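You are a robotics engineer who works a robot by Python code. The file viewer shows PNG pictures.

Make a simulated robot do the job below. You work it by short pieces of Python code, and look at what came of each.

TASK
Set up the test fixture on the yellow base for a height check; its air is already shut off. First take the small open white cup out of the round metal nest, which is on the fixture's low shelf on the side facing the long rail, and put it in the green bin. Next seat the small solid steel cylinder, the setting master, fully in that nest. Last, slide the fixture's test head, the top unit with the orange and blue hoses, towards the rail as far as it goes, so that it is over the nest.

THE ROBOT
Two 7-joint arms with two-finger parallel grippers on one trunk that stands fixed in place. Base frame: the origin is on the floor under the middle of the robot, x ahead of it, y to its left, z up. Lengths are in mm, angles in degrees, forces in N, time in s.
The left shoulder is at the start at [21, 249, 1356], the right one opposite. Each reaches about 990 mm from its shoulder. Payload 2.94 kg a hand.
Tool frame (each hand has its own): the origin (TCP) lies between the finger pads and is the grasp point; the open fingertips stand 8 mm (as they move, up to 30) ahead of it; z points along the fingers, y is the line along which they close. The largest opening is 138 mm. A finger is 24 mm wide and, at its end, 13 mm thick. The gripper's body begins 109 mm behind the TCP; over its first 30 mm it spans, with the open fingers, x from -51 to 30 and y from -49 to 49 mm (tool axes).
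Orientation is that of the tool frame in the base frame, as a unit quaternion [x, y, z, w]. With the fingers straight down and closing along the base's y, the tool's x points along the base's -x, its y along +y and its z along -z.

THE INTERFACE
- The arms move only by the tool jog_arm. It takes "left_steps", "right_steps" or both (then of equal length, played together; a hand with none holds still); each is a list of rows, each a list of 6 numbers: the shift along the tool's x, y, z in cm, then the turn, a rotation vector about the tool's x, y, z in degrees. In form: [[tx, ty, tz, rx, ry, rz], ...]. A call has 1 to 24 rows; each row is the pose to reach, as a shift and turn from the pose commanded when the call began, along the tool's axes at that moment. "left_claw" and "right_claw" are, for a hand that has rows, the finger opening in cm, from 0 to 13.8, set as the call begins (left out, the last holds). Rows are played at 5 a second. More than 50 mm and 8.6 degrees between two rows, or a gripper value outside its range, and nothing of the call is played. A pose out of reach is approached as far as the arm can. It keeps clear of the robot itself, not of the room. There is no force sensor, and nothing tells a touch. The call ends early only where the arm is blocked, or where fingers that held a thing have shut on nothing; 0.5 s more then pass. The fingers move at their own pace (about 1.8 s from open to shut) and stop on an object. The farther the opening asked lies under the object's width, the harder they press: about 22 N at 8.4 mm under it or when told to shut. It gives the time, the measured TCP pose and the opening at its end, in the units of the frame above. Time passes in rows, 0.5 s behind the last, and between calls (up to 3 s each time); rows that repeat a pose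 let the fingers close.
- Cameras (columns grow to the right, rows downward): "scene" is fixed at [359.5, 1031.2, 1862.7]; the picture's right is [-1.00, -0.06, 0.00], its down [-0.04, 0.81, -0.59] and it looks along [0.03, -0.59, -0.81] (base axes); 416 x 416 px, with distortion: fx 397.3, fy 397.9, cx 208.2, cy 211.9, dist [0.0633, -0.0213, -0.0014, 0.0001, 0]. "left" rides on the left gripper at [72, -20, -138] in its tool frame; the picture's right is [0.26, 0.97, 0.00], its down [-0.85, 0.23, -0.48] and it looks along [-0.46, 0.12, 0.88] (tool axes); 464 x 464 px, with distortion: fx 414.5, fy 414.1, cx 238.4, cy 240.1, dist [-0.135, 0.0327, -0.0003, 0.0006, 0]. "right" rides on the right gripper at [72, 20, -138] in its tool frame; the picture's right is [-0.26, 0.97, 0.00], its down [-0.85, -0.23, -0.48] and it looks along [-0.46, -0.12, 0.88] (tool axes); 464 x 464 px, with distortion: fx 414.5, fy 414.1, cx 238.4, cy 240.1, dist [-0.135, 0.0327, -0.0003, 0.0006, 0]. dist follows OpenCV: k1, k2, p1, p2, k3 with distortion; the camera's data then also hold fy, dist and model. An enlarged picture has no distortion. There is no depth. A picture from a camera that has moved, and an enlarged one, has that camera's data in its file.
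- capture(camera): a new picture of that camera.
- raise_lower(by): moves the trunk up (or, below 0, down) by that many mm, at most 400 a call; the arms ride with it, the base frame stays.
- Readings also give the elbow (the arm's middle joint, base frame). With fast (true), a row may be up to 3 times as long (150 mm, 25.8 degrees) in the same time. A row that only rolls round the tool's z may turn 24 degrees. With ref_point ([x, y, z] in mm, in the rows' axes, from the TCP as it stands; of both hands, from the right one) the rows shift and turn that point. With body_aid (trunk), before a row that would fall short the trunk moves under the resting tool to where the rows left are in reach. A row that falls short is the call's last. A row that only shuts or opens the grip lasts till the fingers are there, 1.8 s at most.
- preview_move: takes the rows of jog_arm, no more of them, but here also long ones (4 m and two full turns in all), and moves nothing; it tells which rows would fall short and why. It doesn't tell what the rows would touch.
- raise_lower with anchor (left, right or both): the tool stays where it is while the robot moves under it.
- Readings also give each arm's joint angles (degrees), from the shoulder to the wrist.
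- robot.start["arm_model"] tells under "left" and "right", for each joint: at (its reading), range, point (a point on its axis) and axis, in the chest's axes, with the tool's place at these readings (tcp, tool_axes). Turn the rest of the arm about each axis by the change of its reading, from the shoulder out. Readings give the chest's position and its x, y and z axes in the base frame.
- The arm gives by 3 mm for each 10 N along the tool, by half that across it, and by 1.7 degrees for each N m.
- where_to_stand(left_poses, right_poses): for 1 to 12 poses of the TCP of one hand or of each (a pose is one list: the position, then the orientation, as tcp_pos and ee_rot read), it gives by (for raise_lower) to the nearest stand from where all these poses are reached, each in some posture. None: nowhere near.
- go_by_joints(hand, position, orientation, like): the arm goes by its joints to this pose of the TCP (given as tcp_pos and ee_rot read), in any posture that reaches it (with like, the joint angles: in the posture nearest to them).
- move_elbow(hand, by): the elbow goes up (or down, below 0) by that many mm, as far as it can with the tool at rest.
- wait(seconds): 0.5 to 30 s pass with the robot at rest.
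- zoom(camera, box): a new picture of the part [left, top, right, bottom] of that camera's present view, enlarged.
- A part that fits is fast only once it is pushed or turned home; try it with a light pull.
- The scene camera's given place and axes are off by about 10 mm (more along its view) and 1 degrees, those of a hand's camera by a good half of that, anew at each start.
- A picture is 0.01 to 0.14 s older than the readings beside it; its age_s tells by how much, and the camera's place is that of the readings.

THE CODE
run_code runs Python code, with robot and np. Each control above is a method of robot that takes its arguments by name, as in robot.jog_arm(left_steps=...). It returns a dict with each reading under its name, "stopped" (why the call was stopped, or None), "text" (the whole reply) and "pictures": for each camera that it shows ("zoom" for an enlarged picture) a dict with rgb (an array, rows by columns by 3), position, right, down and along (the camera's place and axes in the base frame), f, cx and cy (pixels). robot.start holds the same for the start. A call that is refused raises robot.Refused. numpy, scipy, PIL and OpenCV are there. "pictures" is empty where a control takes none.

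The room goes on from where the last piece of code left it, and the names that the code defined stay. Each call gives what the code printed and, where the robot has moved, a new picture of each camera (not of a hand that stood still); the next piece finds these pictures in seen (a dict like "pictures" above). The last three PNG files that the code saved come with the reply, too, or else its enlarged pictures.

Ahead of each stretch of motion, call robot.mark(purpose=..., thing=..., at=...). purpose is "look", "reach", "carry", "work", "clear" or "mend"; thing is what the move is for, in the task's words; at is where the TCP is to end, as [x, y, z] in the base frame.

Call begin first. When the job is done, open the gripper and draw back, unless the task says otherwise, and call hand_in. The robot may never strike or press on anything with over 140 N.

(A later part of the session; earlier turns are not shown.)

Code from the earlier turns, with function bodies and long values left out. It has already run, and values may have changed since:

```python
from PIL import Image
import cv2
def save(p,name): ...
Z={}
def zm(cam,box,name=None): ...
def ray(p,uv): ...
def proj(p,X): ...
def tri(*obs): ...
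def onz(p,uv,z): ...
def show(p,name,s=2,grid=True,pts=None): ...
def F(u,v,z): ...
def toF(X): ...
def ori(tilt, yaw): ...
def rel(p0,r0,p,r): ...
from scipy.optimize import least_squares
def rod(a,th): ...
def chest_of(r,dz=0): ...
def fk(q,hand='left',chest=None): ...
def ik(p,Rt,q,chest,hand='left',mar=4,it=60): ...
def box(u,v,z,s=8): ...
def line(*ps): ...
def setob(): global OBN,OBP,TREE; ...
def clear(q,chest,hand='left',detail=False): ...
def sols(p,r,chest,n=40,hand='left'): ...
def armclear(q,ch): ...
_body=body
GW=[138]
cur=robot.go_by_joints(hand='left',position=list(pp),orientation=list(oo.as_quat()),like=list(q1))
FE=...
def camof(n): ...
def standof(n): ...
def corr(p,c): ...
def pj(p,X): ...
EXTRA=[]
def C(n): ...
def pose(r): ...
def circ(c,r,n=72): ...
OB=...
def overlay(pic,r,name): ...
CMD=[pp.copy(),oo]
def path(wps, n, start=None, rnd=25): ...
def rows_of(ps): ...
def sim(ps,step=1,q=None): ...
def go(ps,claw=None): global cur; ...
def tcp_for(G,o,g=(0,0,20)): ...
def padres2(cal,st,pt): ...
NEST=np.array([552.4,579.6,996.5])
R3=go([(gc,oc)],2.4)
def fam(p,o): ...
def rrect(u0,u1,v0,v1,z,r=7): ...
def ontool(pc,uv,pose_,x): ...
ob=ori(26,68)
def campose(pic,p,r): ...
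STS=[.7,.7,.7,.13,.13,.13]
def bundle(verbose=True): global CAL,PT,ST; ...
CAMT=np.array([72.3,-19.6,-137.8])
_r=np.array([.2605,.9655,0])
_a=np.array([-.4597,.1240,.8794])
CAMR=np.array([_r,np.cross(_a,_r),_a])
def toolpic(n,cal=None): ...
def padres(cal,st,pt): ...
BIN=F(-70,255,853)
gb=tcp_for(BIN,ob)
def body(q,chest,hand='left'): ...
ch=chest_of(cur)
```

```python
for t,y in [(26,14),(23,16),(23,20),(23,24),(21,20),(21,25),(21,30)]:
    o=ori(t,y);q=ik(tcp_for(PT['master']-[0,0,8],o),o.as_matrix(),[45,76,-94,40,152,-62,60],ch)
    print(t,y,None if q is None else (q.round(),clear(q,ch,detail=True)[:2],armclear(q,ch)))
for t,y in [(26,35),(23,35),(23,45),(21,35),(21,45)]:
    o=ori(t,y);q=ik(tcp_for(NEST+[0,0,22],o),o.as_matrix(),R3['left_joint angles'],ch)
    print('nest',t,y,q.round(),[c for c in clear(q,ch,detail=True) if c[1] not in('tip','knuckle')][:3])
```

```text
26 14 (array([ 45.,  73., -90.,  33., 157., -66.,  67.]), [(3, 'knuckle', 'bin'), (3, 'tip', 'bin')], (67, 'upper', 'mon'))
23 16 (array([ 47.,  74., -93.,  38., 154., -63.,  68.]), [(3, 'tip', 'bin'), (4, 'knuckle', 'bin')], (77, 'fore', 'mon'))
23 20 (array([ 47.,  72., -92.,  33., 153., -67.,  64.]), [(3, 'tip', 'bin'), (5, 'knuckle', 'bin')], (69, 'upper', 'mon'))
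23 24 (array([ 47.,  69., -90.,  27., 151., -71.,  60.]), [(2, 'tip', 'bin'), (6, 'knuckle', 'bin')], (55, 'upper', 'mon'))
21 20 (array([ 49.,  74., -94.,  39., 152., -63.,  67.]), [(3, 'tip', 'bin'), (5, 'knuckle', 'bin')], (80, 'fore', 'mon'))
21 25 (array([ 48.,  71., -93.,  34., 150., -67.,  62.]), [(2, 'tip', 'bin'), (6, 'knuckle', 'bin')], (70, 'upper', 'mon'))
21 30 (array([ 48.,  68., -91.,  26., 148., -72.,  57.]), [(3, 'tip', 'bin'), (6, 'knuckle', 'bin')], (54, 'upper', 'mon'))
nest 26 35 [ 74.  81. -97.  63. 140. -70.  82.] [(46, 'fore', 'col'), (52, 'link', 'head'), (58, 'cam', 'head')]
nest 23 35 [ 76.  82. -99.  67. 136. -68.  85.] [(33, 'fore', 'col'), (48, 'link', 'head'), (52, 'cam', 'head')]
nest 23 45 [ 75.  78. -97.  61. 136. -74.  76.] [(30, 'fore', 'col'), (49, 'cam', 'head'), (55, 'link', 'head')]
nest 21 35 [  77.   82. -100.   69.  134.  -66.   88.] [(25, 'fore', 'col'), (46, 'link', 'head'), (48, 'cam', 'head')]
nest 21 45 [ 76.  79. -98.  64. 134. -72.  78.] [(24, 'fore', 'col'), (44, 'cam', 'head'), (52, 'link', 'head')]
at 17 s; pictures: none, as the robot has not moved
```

```python
oM=ori(24,17);gM=tcp_for(PT['master']-[0,0,8],oM)
ps=path([(gb+[0,0,58],ob),(gM+[0,0,62],oM),(gM+[0,0,40],oM)],14,rnd=22);sim(ps)
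pv=robot.preview_move(left_steps=rows_of(ps+[(gM,oM)]))['text'];print(pv)
if pv.startswith('every'):
    robot.mark(purpose='reach',thing='steel setting master',at=list(gM))
    R7=go(ps)
    zm('left',[140,140,340,340],'7m')
    show(C('7m'),'a.png',pts=np.vstack([rrect(-113.5,-20,195,324.5,868),circ(PT['master'],14.8)]))
```

```text
0 [-61.9 258.3 876.7] [ 48.  77. -96.  45. 143. -76.  27.] [(5, 'tip', 'cup'), (5, 'tip', 'cup')]
1 [-61.9 258.3 890.3] [ 50.  79. -97.  48. 142. -75.  28.] [(6, 'tip', 'cup'), (6, 'tip', 'cup')]
2 [-61.7 258.2 911.4] [ 52.  82. -97.  52. 142. -76.  30.] [(23, 'tip', 'cup'), (23, 'tip', 'cup')]
3 [-57.  255.2 927. ] [ 53.  84. -98.  53. 142. -76.  33.] [(38, 'tip', 'bin'), (38, 'tip', 'cup')]
4 [-46.7 248.9 929.1] [ 53.  83. -97.  51. 144. -76.  37.] [(32, 'tip', 'bin'), (34, 'tip', 'bin')]
5 [-35.6 242.  929.2] [ 53.  82. -97.  49. 147. -75.  42.] [(29, 'tip', 'bin'), (30, 'tip', 'bin')]
6 [-24.6 235.1 929.2] [ 53.  82. -97.  47. 149. -74.  47.] [(31, 'tip', 'bin'), (32, 'tip', 'bin')]
7 [-13.5 228.2 929.3] [ 53.  82. -97.  47. 151. -72.  53.] [(32, 'tip', 'bin'), (35, 'tip', 'bin')]
8 [ -2.4 221.3 929.4] [ 53.  82. -97.  46. 152. -70.  58.] [(30, 'tip', 'bin'), (31, 'tip', 'bin')]
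9 [  8.2 214.7 929.4] [ 54.  82. -98.  47. 154. -67.  64.] [(30, 'tip', 'bin'), (30, 'tip', 'bin')]
10 [ 15.7 210.1 926.8] [ 54.  82. -98.  47. 154. -65.  68.] [(28, 'tip', 'bin'), (30, 'tip', 'bin')]
11 [ 19.6 207.7 920.8] [ 54.  81. -98.  46. 155. -64.  70.] [(23, 'tip', 'bin'), (26, 'tip', 'bin')]
12 [ 20.  207.4 911.9] [ 53.  80. -98.  45. 156. -64.  69.] [(15, 'tip', 'bin'), (20, 'tip', 'bin')]
13 [ 20.  207.4 907.5] [ 52.  80. -97.  44. 156. -64.  69.] [(12, 'tip', 'bin'), (16, 'tip', 'bin')]
every row is in reach
stopped None t 20.5 pos [431.8 730.3 908.2] err [ 0.3 -0.5  0.7] rot err [-0.42 -0.25  0.06] grip 39.9 q [44.6, 80.8, -81.6, 46.6, 145.4, -64.8, 73.2] elbow [-254.3  288.7 1328.3] chest [5.3, 0.9, 1356.7]
[(11, 'tip', 'bin'), (16, 'tip', 'bin'), (16, 'tip', 'bin')]
at 20 s; pictures: scene, left, a.png
```

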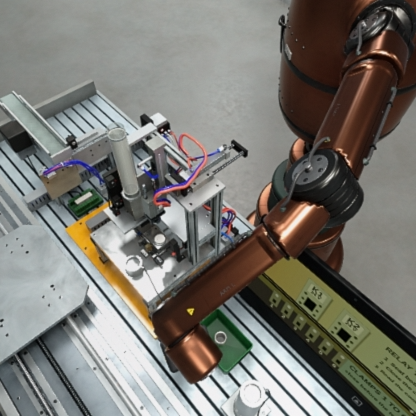

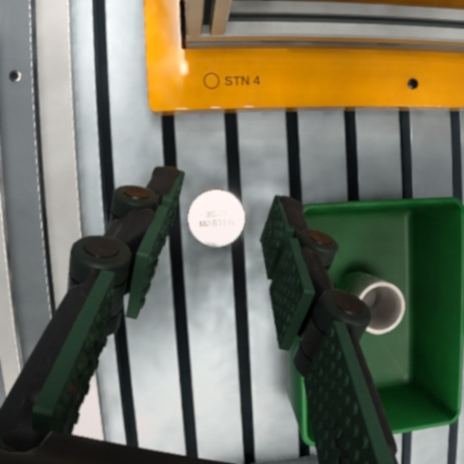

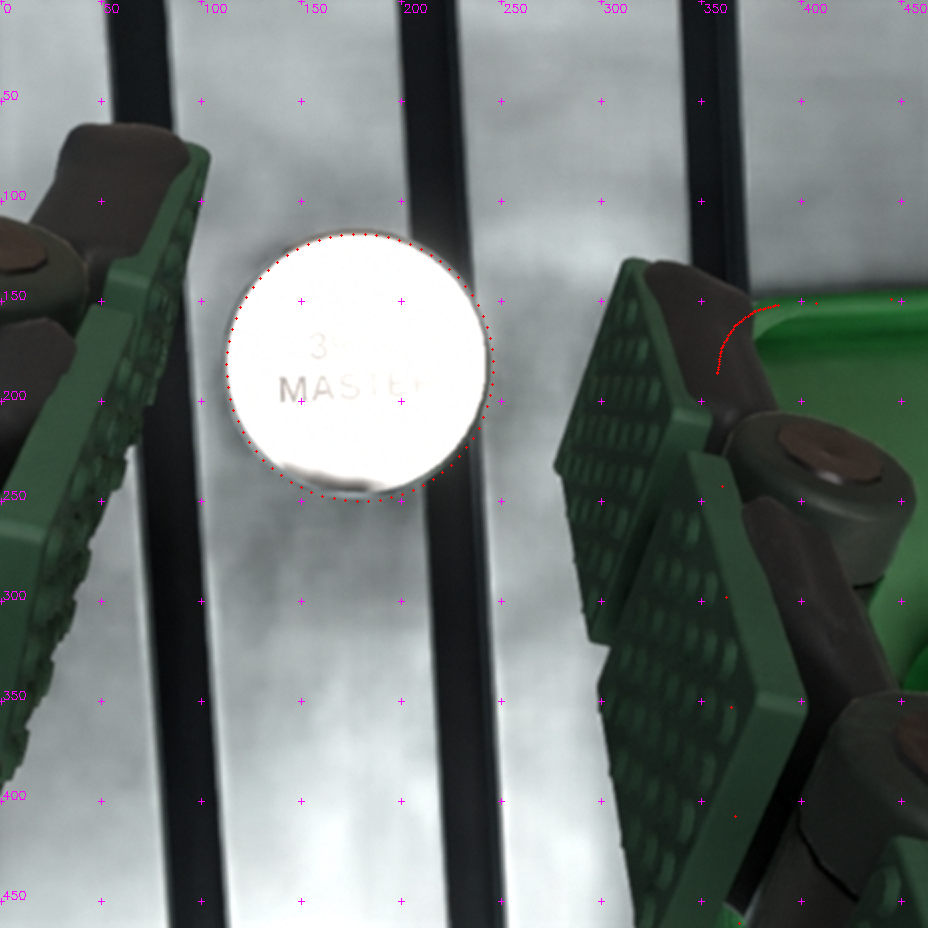

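```python
gM=tcp_for(PT['master']-[0,0,9],oM)
ps=path([(gM,oM)],5);q=sim(ps);print(armclear(q,chest_of(cur)))
R8=go(ps)
zm('left',[150,150,300,300],'8a')
if R8['stopped'] is None:
    R9=go([(gM,oM)],2.0)
    zm('left',[150,150,300,300],'9a')
    Image.fromarray(np.hstack([Z['8a']['rgb'],Z['9a']['rgb']])).save('a.png')
```

```text
0 [ 20.  207.4 902.3] [ 44.  80. -82.  46. 145. -65.  73.] [(9, 'tip', 'bin'), (11, 'tip', 'bin')]
1 [ 20.  207.4 891.3] [ 44.  78. -81.  43. 145. -65.  72.] [(3, 'tip', 'bin'), (7, 'tip', 'bin')]
2 [ 20.  207.4 880.1] [ 43.  76. -81.  40. 145. -65.  71.] [(3, 'tip', 'bin'), (7, 'tip', 'bin')]
3 [ 20.  207.4 870.3] [ 42.  75. -80.  38. 145. -66.  70.] [(3, 'tip', 'bin'), (5, 'knuckle', 'bin')]
4 [ 20.  207.4 866.5] [ 42.  74. -80.  37. 145. -66.  70.] [(3, 'tip', 'bin'), (4, 'knuckle', 'bin')]
(63, 'fore', 'mon')
stopped None t 21.9 pos [430.8 730.2 867.2] err [-0.7 -0.6  0.7] rot err [-0.36 -0.19 -0.11] grip 39.9 q [40.4, 74.1, -75.6, 37.5, 142.5, -66.4, 70.5] elbow [-254.1  270.8 1283.8] chest [5.3, 0.9, 1356.2]
[(3, 'tip', 'bin'), (5, 'knuckle', 'bin'), (5, 'knuckle', 'bin')]
stopped None t 22.6 pos [431.6 731.  865.4] err [ 0.1  0.2 -1.1] rot err [ 0.14 -0.07 -0.12] grip 30.2 q [40.4, 74.5, -75.9, 38.6, 142.3, -65.5, 70.9] elbow [-254.6  271.5 1285.4] chest [5.2, -0.1, 1356.4]
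[(7, 'knuckle', 'bin'), (8, 'knuckle', 'bin'), (8, 'tip', 'bin')]
at 23 s; pictures: scene, left, a.png
```

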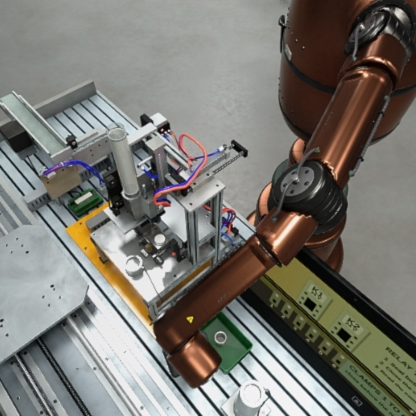

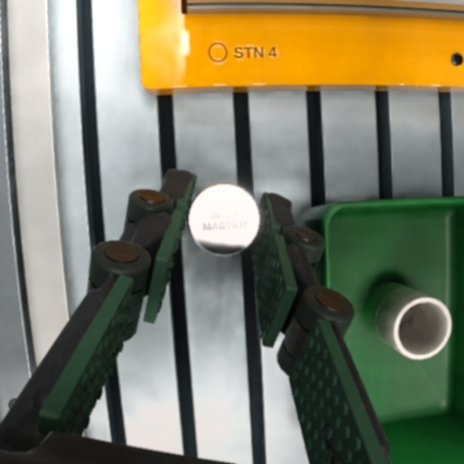

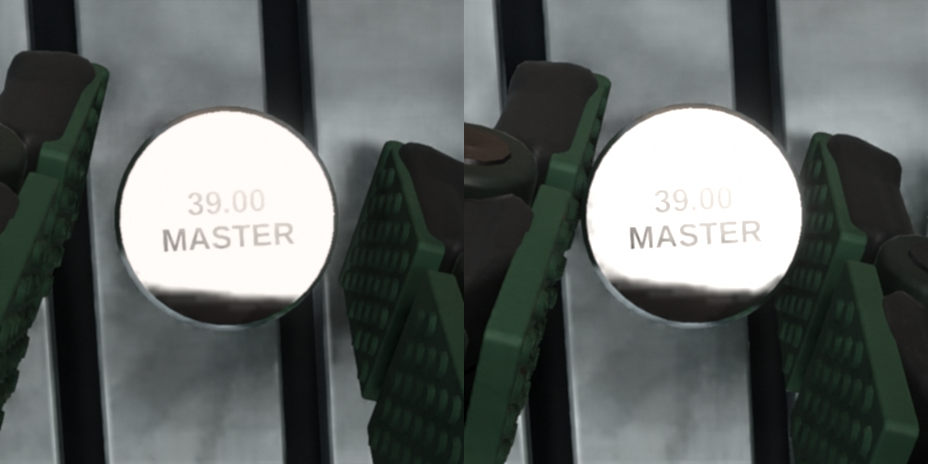

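```python
NEST=PT['nest'].copy();GW[0]=30
for y in (28,33,38,43):
    o=ori(24,y);q=ik(tcp_for(NEST+[0,0,22],o),o.as_matrix(),[62,80,-76,66,125,-72,90],chest_of(cur));print(y,q.round(),armclear(q,chest_of(cur)))
oN=ori(24,33);hov=tcp_for(NEST+[0,0,30+8],oN)
w=[(gM+[0,0,70],oM),(tcp_for(F(14,170,1040),ori(24,22)),ori(24,22)),(tcp_for(F(0,25,1060),oN),oN),(hov,oN)]
ps=path(w,20,rnd=30);q=sim(ps);print([toF(p+r.apply([0,0,20])) for p,r in ps])
print(robot.preview_move(left_steps=rows_of(ps))['text'])
```

```text
28 [ 61.  85. -76.  71. 127. -68.  97.] (38, 'fore', 'col')
33 [ 62.  83. -76.  68. 127. -72.  92.] (39, 'fore', 'col')
38 [ 62.  81. -75.  65. 126. -75.  86.] (39, 'fore', 'col')
43 [ 62.  79. -75.  62. 125. -78.  81.] (38, 'fore', 'col')
0 [ 20.  207.4 870.7] [ 41.  75. -76.  38. 142. -66.  71.] [(8, 'tip', 'bin'), (10, 'knuckle', 'bin')]
1 [ 20.  207.4 879.9] [ 41.  76. -76.  41. 142. -66.  72.] [(8, 'tip', 'bin'), (12, 'tip', 'bin')]
2 [ 20.  207.4 894.2] [ 42.  79. -77.  44. 142. -65.  73.] [(9, 'tip', 'bin'), (12, 'tip', 'bin')]
3 [ 20.  207.3 913.5] [ 43.  82. -78.  48. 142. -65.  75.] [(19, 'tip', 'bin'), (24, 'tip', 'bin')]
4 [ 19.8 205.3 937.4] [ 45.  85. -78.  52. 142. -65.  77.] [(40, 'tip', 'bin'), (43, 'tip', 'bin')]
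5 [ 19.4 201.  962.2] [ 47.  87. -79.  55. 141. -66.  78.] [(64, 'tip', 'bin'), (64, 'tip', 'shelf')]
6 [ 18.8 195.1 986.7] [ 49.  90. -79.  58. 140. -67.  80.] [(58, 'tip', 'shelf'), (60, 'tip', 'shelf')]
7 [  18.2  189.1 1011.3] [ 51.  92. -78.  61. 138. -69.  82.] [(55, 'tip', 'shelf'), (57, 'tip', 'shelf')]
8 [  17.5  182.5 1035.3] [ 53.  93. -78.  63. 137. -71.  83.] [(62, 'tip', 'shelf'), (64, 'tip', 'shelf')]
9 [  16.4  170.  1052.6] [ 55.  94. -78.  65. 136. -72.  85.] [(68, 'tip', 'shelf'), (69, 'tip', 'shelf')]
10 [  14.7  150.3 1061.8] [ 57.  94. -77.  66. 134. -73.  86.] [(68, 'tip', 'shelf'), (69, 'tip', 'shelf')]
11 [  12.5  125.5 1065.4] [ 59.  93. -77.  68. 132. -73.  88.] [(65, 'tip', 'shelf'), (65, 'tip', 'shelf')]
12 [  10.4  100.5 1068.8] [ 61.  91. -77.  69. 131. -74.  89.] [(54, 'tip', 'mech'), (54, 'tip', 'mech')]
13 [   8.3   76.2 1072.2] [ 62.  90. -77.  69. 130. -74.  91.] [(39, 'tip', 'mech'), (41, 'tip', 'mech')]
14 [   6.5   55.6 1074.4] [ 63.  88. -76.  70. 128. -75.  92.] [(34, 'tip', 'mech'), (37, 'tip', 'mech')]
15 [   5.2   41.1 1071.7] [ 64.  87. -76.  70. 128. -74.  92.] [(30, 'tip', 'mech'), (31, 'tip', 'mech')]
16 [   4.2   30.2 1068.3] [ 64.  86. -76.  69. 127. -74.  92.] [(28, 'tip', 'mech'), (28, 'tip', 'mech')]
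17 [   3.7   25.  1061.1] [ 64.  85. -77.  69. 127. -74.  92.] [(21, 'tip', 'mech'), (23, 'tip', 'mech')]
18 [   3.5   22.4 1054.7] [ 64.  84. -77.  69. 127. -73.  92.] [(16, 'tip', 'mech'), (20, 'tip', 'mech')]
19 [   3.3   21.2 1051.7] [ 63.  84. -77.  69. 127. -73.  92.] [(14, 'tip', 'mech'), (19, 'tip', 'mech')]
[array([ 17.6, 199.6, 852.4]), array([ 17.6, 199.6, 861.7]), array([ 17.6, 199.6, 875.9]), array([ 17.6, 199.5, 895.3]), array([ 17.4, 197.6, 919.2]), array([ 16.8, 193.3, 943.9]), array([ 16.1, 187.4, 968.5]), array([ 15.4, 181.4, 993. ]), array([  14.6,  174.9, 1017. ]), array([  13.3,  162.5, 1034.3]), array([  11.4,  142.8, 1043.5]), array([   9. ,  118.2, 1047.1]), array([   6.6,   93.3, 1050.6]), array([   4.2,   69.1, 1053.9]), array([   2.3,   48.6, 1056.1]), array([   0.9,   34.2, 1053.4]), array([  -0.2,   23.4, 1050.1]), array([  -0.7,   18.1, 1042.8]), array([  -1. ,   15.6, 1036.4]), array([  -1.1,   14.4, 1033.4])]
every row is in reach
at 23 s; pictures: scene
```

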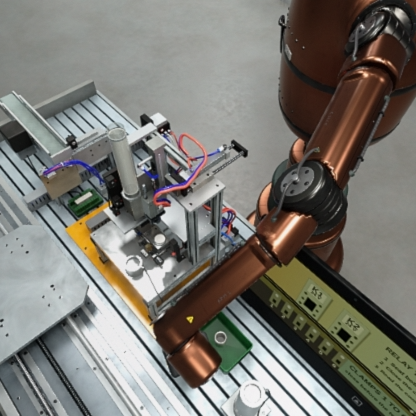

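```python
robot.mark(purpose='carry',thing='steel setting master to the nest',at=list(hov-[0,0,16]))
RA=go(path(w,22,rnd=30))
zm('left',[150,150,300,300],'Aa');zm('left',[250,70,410,230],'Ab');zm('left',[200,280,400,440],'Ac')
show(C('Aa'),'a.png',pts=circ(NEST,22));show(C('Ab'),'b.png',pts=[PT['zero']]);show(Z['9a'],'c.png')
```

```text
stopped None t 27.5 pos [ 553.6  587.1 1049.8] err [ 2.2 -0.3 -1.9] rot err [-0.22 -0.    0.2 ] grip 30.2 q [63.4, 84.0, -76.6, 69.0, 127.2, -72.8, 92.4] elbow [-244.   264.8 1392.6] chest [5.5, 0.0, 1356.3]
[(13, 'tip', 'mech'), (18, 'tip', 'mech'), (19, 'tip', 'mech')]
at 27 s; pictures: scene, left, a.png, b.png, c.png
```

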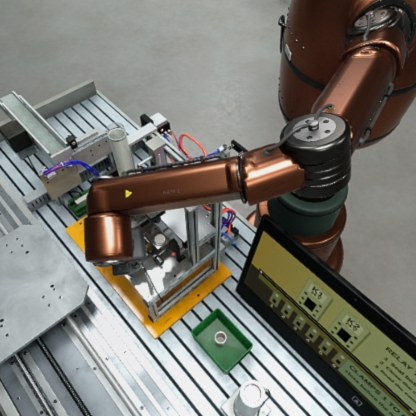

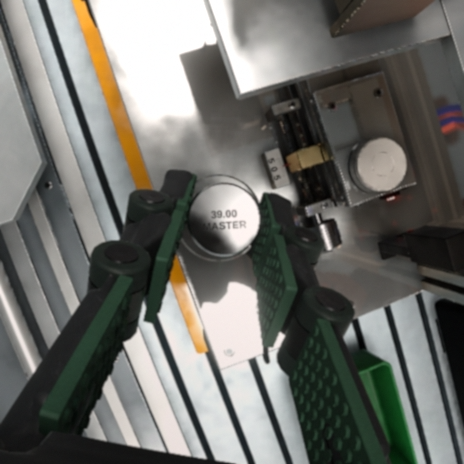

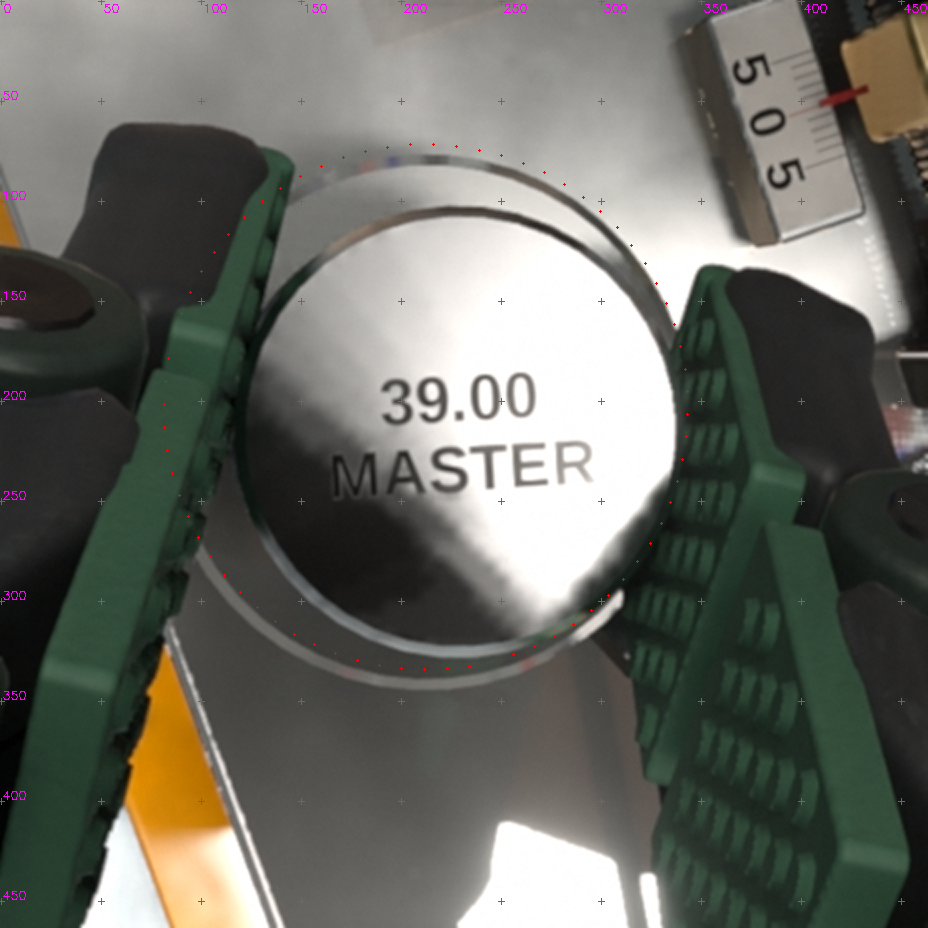

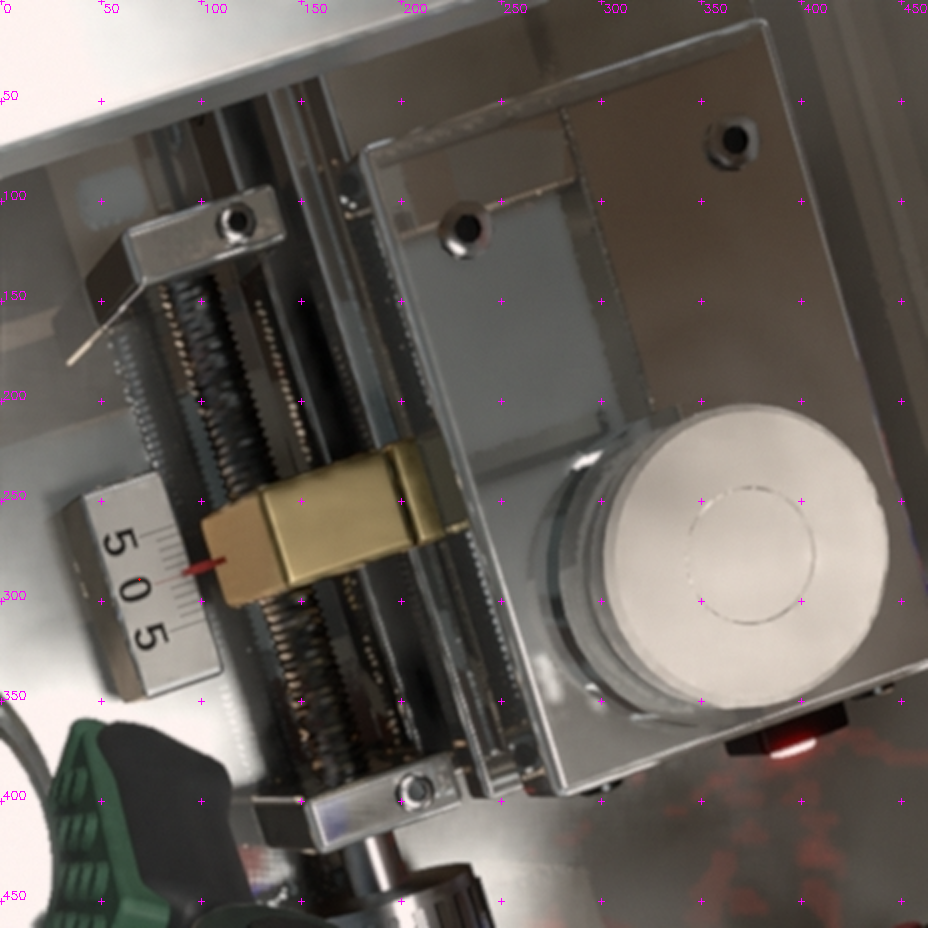

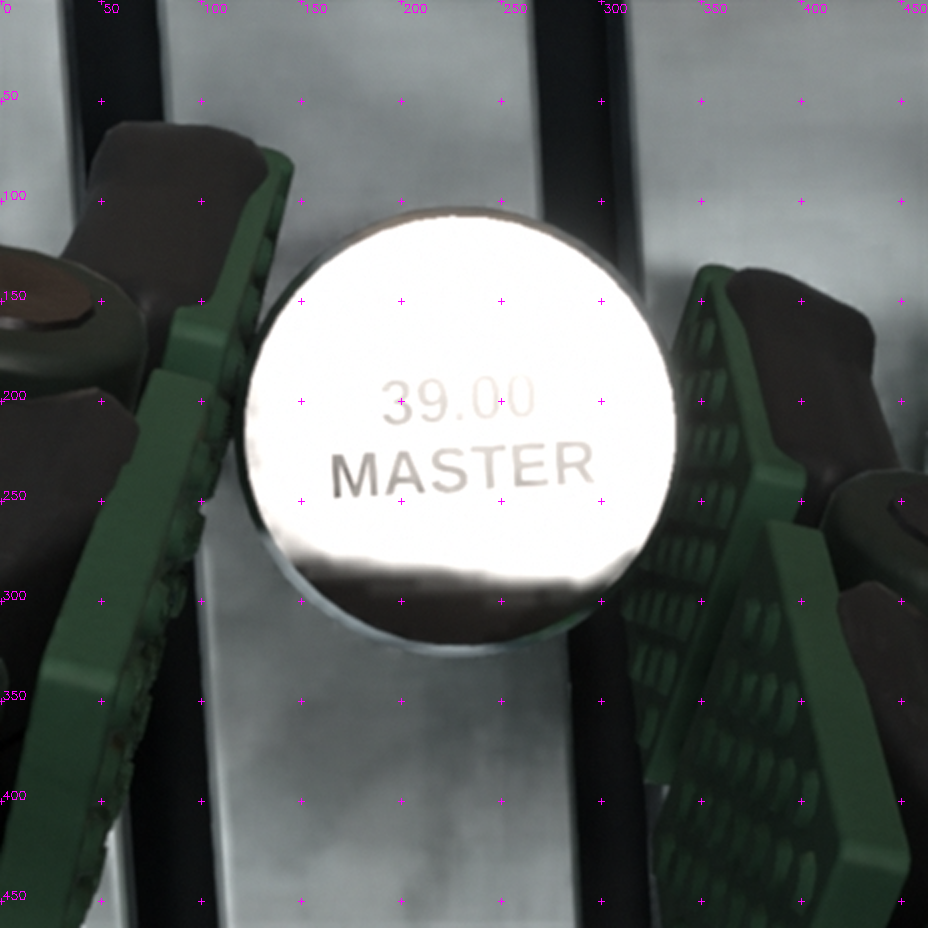

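```python
def fitc(pc,uvs,r,z0):
    def f(x): return [np.linalg.norm((lambda o,d:o+d*(x[2]-o[2])/d[2])(*ray(pc,uv))[:2]-x[:2])-r for uv in uvs]
    o=least_squares(f,[*NEST[:2],z0]);return o.x.round(2),np.round(o.fun,2)
pc=C('Aa')
m,e=fitc(pc,[(228,102.5),(339,215),(226,328),(116.5,215),(147,137),(307,135),(146,292)],14.9,1041);print(m,e)
n,e=fitc(pc,[(213,76.3),(213,345),(97,277),(337,163),(312,301),(150,91),(150,330),(290,100)],22.15,994.5);print(n,e)
print('ref 2cup',fitc(C('2cup'),[(227,37.5),(229,416),(416.5,227),(43,227)],22.15,994),fitc(C('2cup'),[(250,74.5),(250,358.5),(389.5,217),(109,217)],14.9,1023))
print('offset',n-m,'cmd G',CMD[0]+CMD[1].apply([0,0,20]))
show(pc,'a.png',pts=np.vstack([circ(m,14.9),circ(n,22.15)]))
```

```text
[ 553.95  580.41 1040.22] [ 0.02 -0.1   0.08 -0.09  0.03  0.05  0.01]
[552.77 580.55 999.11] [-0.04  0.02 -0.14 -0.15  0.04  0.07  0.09  0.11]
ref 2cup (array([552.94, 579.63, 999.23]), array([ 0.09,  0.09, -0.09, -0.1 ])) (array([ 552.85,  579.51, 1024.42]), array([ 0.05,  0.05, -0.05, -0.05]))
offset [ -1.18   0.14 -41.11] cmd G [ 553.04603371  579.41410999 1033.44784827]
at 27 s; pictures: a.png
```

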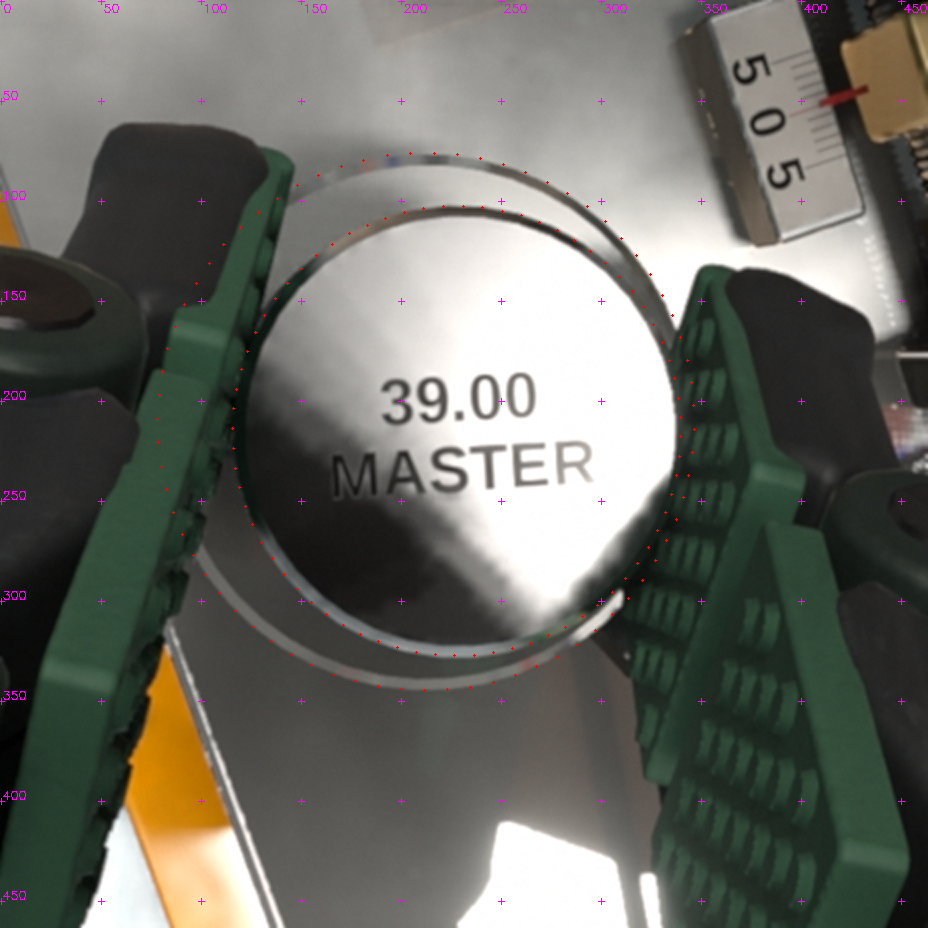

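```python
n2,e=fitc(pc,[(213,76.3),(213,345),(97,277),(337,163),(312,301),(150,91),(150,330),(290,100)],22.55,994.5);print(n2,n2-m)
off=np.r_[((n+n2)/2-m)[:2],0];print(off)
seat=hov+off-[0,0,14]
ps=[(hov+off*a-[0,0,d],oN) for a,d in [(.6,1.2),(1,3.2),(1,5.5),(1,8),(1,10.5),(1,12.6),(1,14)]]
robot.mark(purpose='carry',thing='steel setting master into the nest',at=list(seat))
RB=go(ps)
zm('left',[150,150,300,300],'Ba');show(C('Ba'),'a.png')
```

```text
[552.48 580.53 995.33] [ -1.47   0.12 -44.89]
[-1.325  0.13   0.   ]
stopped None t 29.1 pos [ 550.5  588.4 1038.5] err [0.5 0.9 0.8] rot err [-0.23  0.15  0.16] grip 30.2 q [62.2, 83.4, -76.6, 68.5, 127.2, -71.9, 91.7] elbow [-243.5  263.6 1389.7] chest [5.5, -0.1, 1356.3]
[(9, 'tip', 'mech'), (15, 'tip', 'mech'), (18, 'tip', 'mech')]
at 29 s; pictures: scene, left, a.png
```

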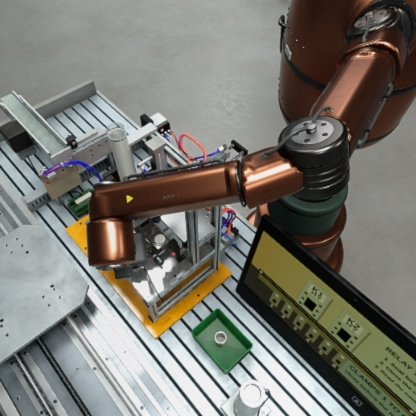

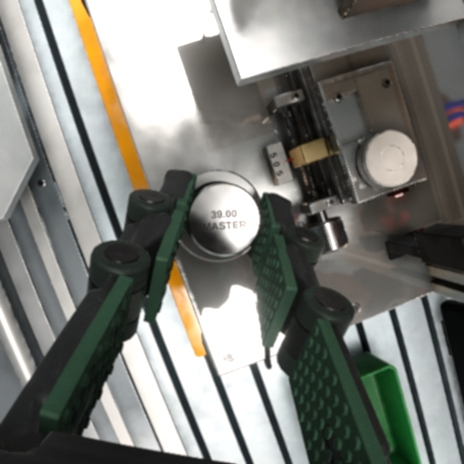

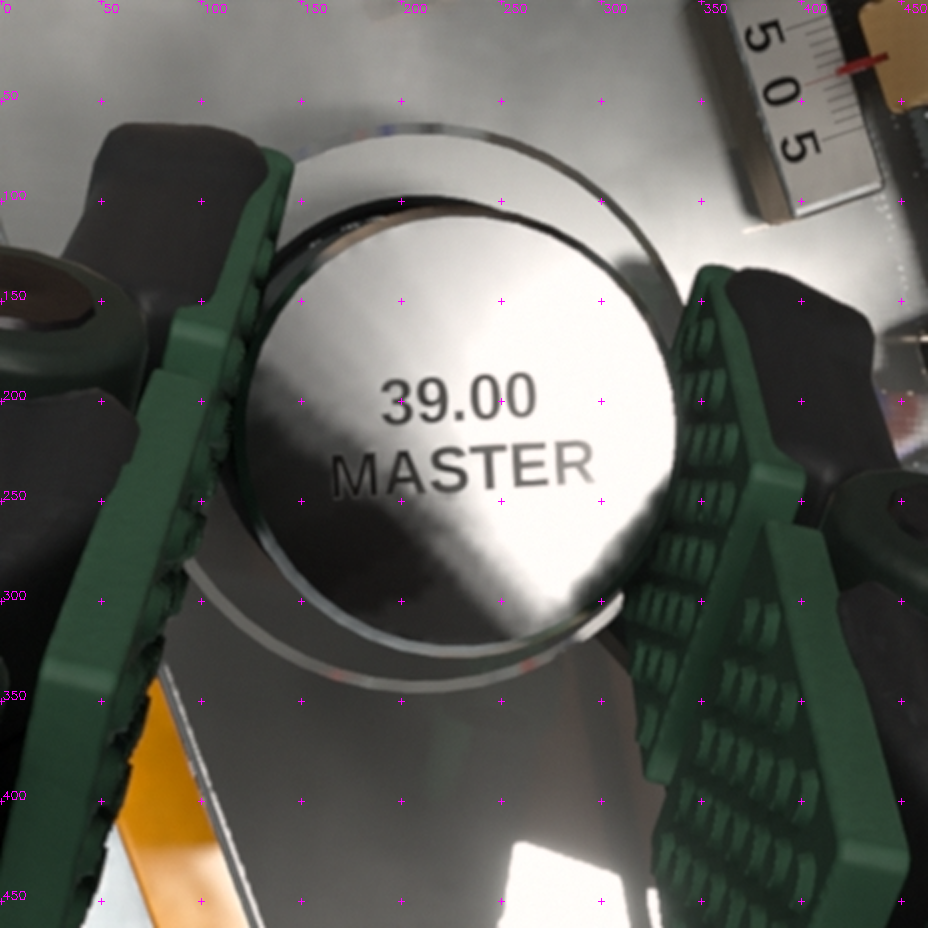

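```python
home=seat-[0,0,3.5]
robot.mark(purpose='work',thing='steel setting master, pressed home in the nest',at=list(home))
RC=go([(seat-[0,0,1.8],oN),(home,oN)])
zm('left',[150,150,300,300],'Ca');show(C('Ca'),'a.png')
def shift(a,b,box):
    x0,y0,x1,y1=box;A=cv2.cvtColor(Z[a]['rgb'],cv2.COLOR_RGB2GRAY);B=cv2.cvtColor(Z[b]['rgb'],cv2.COLOR_RGB2GRAY)
    A=cv2.resize(A,None,fx=4,fy=4,interpolation=cv2.INTER_CUBIC);B=cv2.resize(B,None,fx=4,fy=4,interpolation=cv2.INTER_CUBIC)
    r=cv2.matchTemplate(B,A[4*y0:4*y1,4*x0:4*x1],cv2.TM_CCOEFF_NORMED);_,s,_,l=cv2.minMaxLoc(r);return l[0]/4-x0,l[1]/4-y0,round(s,2)
print(shift('Ba','Ca',(370,10,420,90)),shift('Ba','Ca',(165,180,300,255)),shift('Aa','Ba',(362,22,410,100)))
```

```text
stopped None t 29.8 pos [ 550.5  587.  1036.4] err [ 0.5 -0.5  2.2] rot err [-0.3   0.03  0.02] grip 30.2 q [62.0, 83.2, -76.5, 68.3, 127.2, -71.7, 91.6] elbow [-243.2  263.1 1386.9] chest [4.9, -0.6, 1356.4]
[(10, 'tip', 'mech'), (15, 'tip', 'mech'), (18, 'tip', 'mech')]
(3.5, 1.75, 0.99) (0.25, -0.25, 1.0) (7.0, -15.25, 0.88)
at 30 s; pictures: scene, a.png
```

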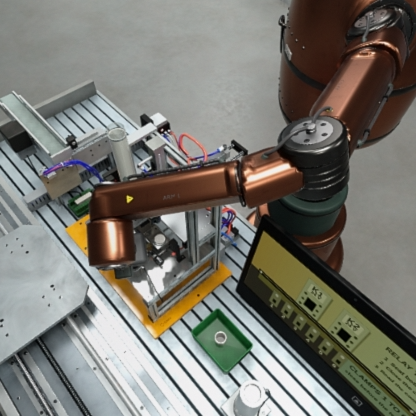

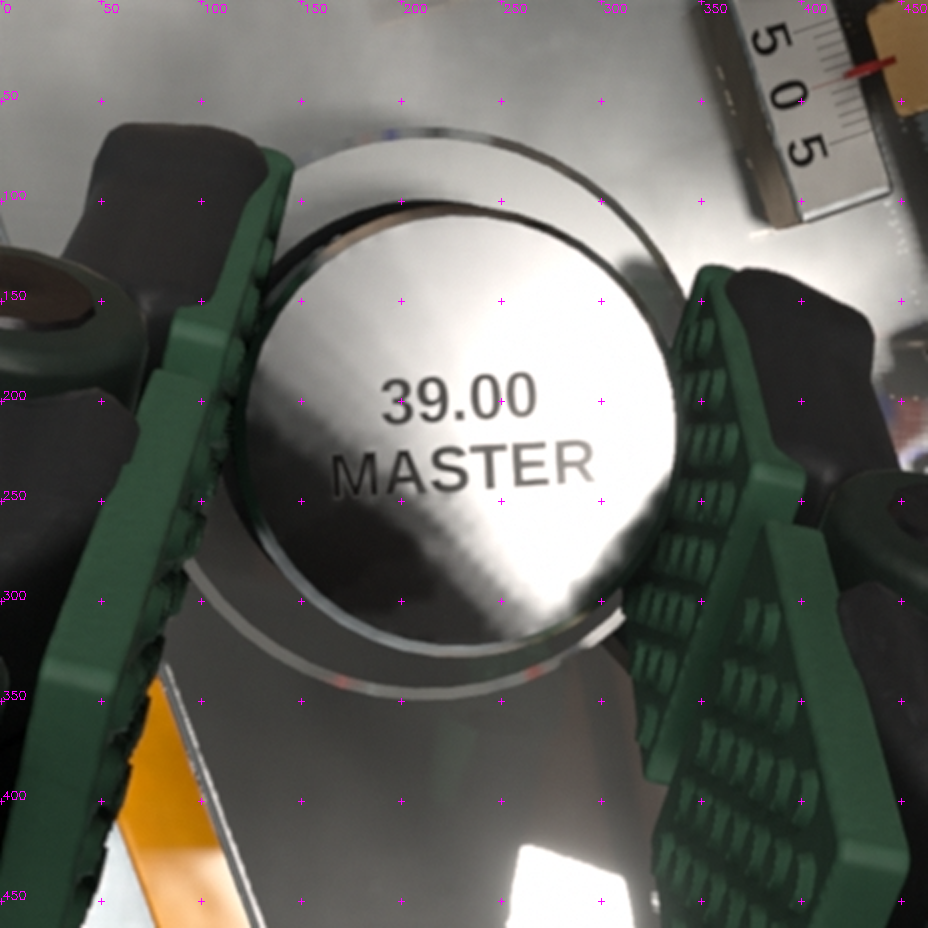

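```python
pc=C('s_nest')
def crop(pc,box,s):
    x0,y0,x1,y1=box;q=dict(pc);q['rgb']=cv2.resize(pc['rgb'][y0:y1,x0:x1],None,fx=s,fy=s,interpolation=cv2.INTER_CUBIC)
    q['f']=pc['f']*s;q['cx']=(pc['cx']-x0+.5)*s-.5;q['cy']=(pc['cy']-y0+.5)*s-.5;return q
top,e=fitc(pc,[(133.5,205),(281,190),(213,132.5),(200,261.5),(155,155),(262,234)],16.7,995);print(top,e)
top=onz(pc,pj(pc,top),995.9)
print([np.linalg.norm(onz(pc,uv,995.9)-top).round(2) for uv in [(133.5,205),(281,190),(213,132.5),(200,261.5)]])
q=crop(pc,(100,100,320,300),2)
show(q,'a.png',grid=False,pts=np.vstack([circ(top,16.7),circ(top-[0,0,1.3],15.4),circ(top-[0,0,8],15.4)]))
show(q,'b.png',grid=False)
pc=C('Ca')
m,e=fitc(pc,[(228,102.5),(339,215),(226,328),(116.5,215),(147,137),(307,135),(146,292)],14.9,1041)
n,e=fitc(pc,[(213,63),(213,350),(91,282),(343,150),(312,311),(146,81)],22.55,994.5);print(m,n,m-n,e)
```

```text
[ 552.08  581.77 1001.89] [-0.02  0.14 -0.19 -0.05  0.16 -0.05]
[np.float64(16.81), np.float64(16.98), np.float64(16.65), np.float64(16.74)]
[ 552.78  579.45 1027.18] [552.53 579.08 995.27] [ 0.25  0.37 31.91] [ 0.13 -0.05  0.01 -0.1   0.09 -0.08]
at 30 s; pictures: a.png, b.png
```

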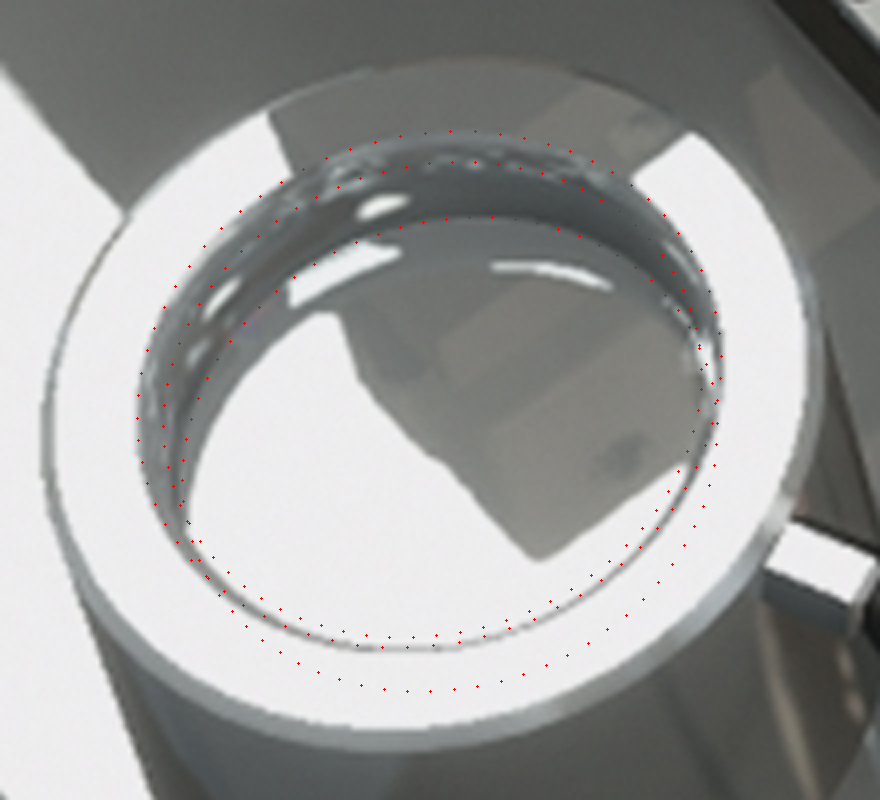

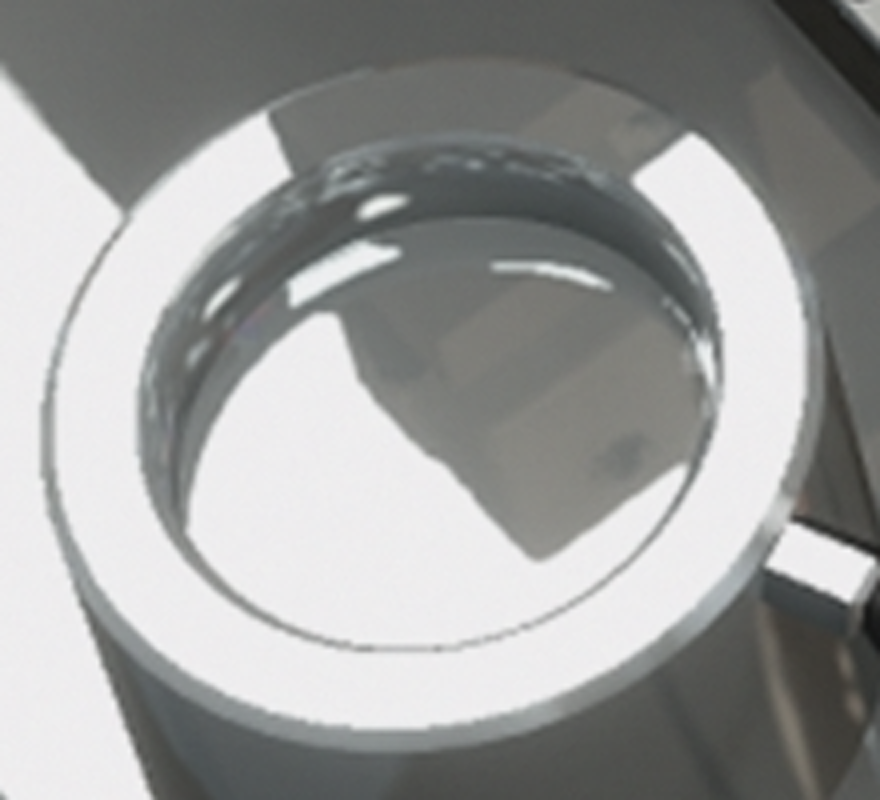

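```python
robot.mark(purpose='clear',thing='steel setting master',at=list(home+[0,0,60]))
RD=go([(home+[0,0,1],oN)],4.6)
zm('left',[150,150,300,300],'Da');show(C('Da'),'a.png')
print('column top',[toF(onz(C('l_c'),q,1323)) for q in [(168,149),(248,105),(309,192),(233,233)]],toF(PT['col1']),toF(PT['col2']))
print('tube',toF(tri((C('s_h2'),(89,47)),(C('l_c'),(109,396)))[0]),'fit',toF(tri((C('s_h2'),(166,172)),(C('l_c'),(341,245)))[0]))
cs=line(*[np.array(a,float) for a in [(55,300),(75,280),(130,265),(170,253),(205,205),(237,160),(235,130),(215,98),(180,74),(160,68),(146,85),(150,115),(172,140)]])
for b in [(338,260),(322,190),(280,150),(230,100),(195,77),(160,70),(125,77),(90,95),(50,120),(28,145),(60,155),(100,135)]:
    rs=[tri((C('s_head'),a),(C('l_a'),b)) for a in cs[::2]];e=np.array([r[1][0] for r in rs])
    print(b,[(toF(rs[i][0]).round().tolist(),e[i]) for i in range(1,len(e)-1) if e[i]<=e[i-1] and e[i]<e[i+1] and e[i]<2])
```

```text
stopped None t 30.9 pos [ 550.9  586.9 1034.8] err [ 0.9 -0.6 -0.4] rot err [0.29 0.02 0.03] grip 46.1 q [62.1, 83.3, -76.7, 68.9, 126.7, -71.2, 92.1] elbow [-243.2  263.1 1386.9] chest [5.0, -0.4, 1356.3]
[(4, 'tip', 'mech'), (9, 'tip', 'mech'), (12, 'tip', 'mech')]
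column top [array([-125. ,    2.3, 1323. ]), array([-124.7,   27.4, 1323. ]), array([ -96.7,   27.2, 1323. ]), array([ -96.7,    2.5, 1323. ])] [ -96.7    2.5 1323.3] [ -96.3   26.9 1321.4]
tube [ -74.1  -55.3 1331.8] fit [ -67.7   14.6 1295.2]
(338, 260) [([-90.0, 72.0, 1255.0], np.float64(0.1)), ([-126.0, 92.0, 1388.0], np.float64(0.1)), ([-118.0, 87.0, 1359.0], np.float64(0.2))]
(322, 190) [([-124.0, 82.0, 1251.0], np.float64(0.0)), ([-143.0, 96.0, 1367.0], np.float64(0.4))]
(280, 150) [([-151.0, 74.0, 1253.0], np.float64(0.0)), ([-158.0, 87.0, 1344.0], np.float64(0.1))]
(230, 100) [([-181.0, 67.0, 1261.0], np.float64(0.0)), ([-180.0, 74.0, 1300.0], np.float64(0.1))]
(195, 77) [([-197.0, 56.0, 1250.0], np.float64(0.3))]
(160, 70) [([-211.0, 36.0, 1218.0], np.float64(0.3)), ([-208.0, 43.0, 1245.0], np.float64(0.1))]
(125, 77) [([-226.0, -1.0, 1150.0], np.float64(0.3)), ([-213.0, 29.0, 1254.0], np.float64(0.1))]
(90, 95) [([-249.0, -74.0, 1013.0], np.float64(0.4)), ([-214.0, 12.0, 1258.0], np.float64(0.1))]
(50, 120) [([-269.0, -174.0, 880.0], np.float64(0.3)), ([-216.0, -14.0, 1253.0], np.float64(0.0)), ([-228.0, -49.0, 1172.0], np.float64(0.2))]
(28, 145) [([-276.0, -264.0, 770.0], np.float64(0.2)), ([-215.0, -39.0, 1235.0], np.float64(0.0)), ([-219.0, -53.0, 1207.0], np.float64(0.2))]
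(60, 155) [([-238.0, -191.0, 875.0], np.float64(0.3)), ([-200.0, -13.0, 1269.0], np.float64(0.1)), ([-204.0, -32.0, 1226.0], np.float64(0.0))]
(100, 135) [([-222.0, -93.0, 997.0], np.float64(0.1)), ([-197.0, 14.0, 1283.0], np.float64(0.0)), ([-203.0, -13.0, 1212.0], np.float64(0.1))]
at 31 s; pictures: scene, left, a.png
```

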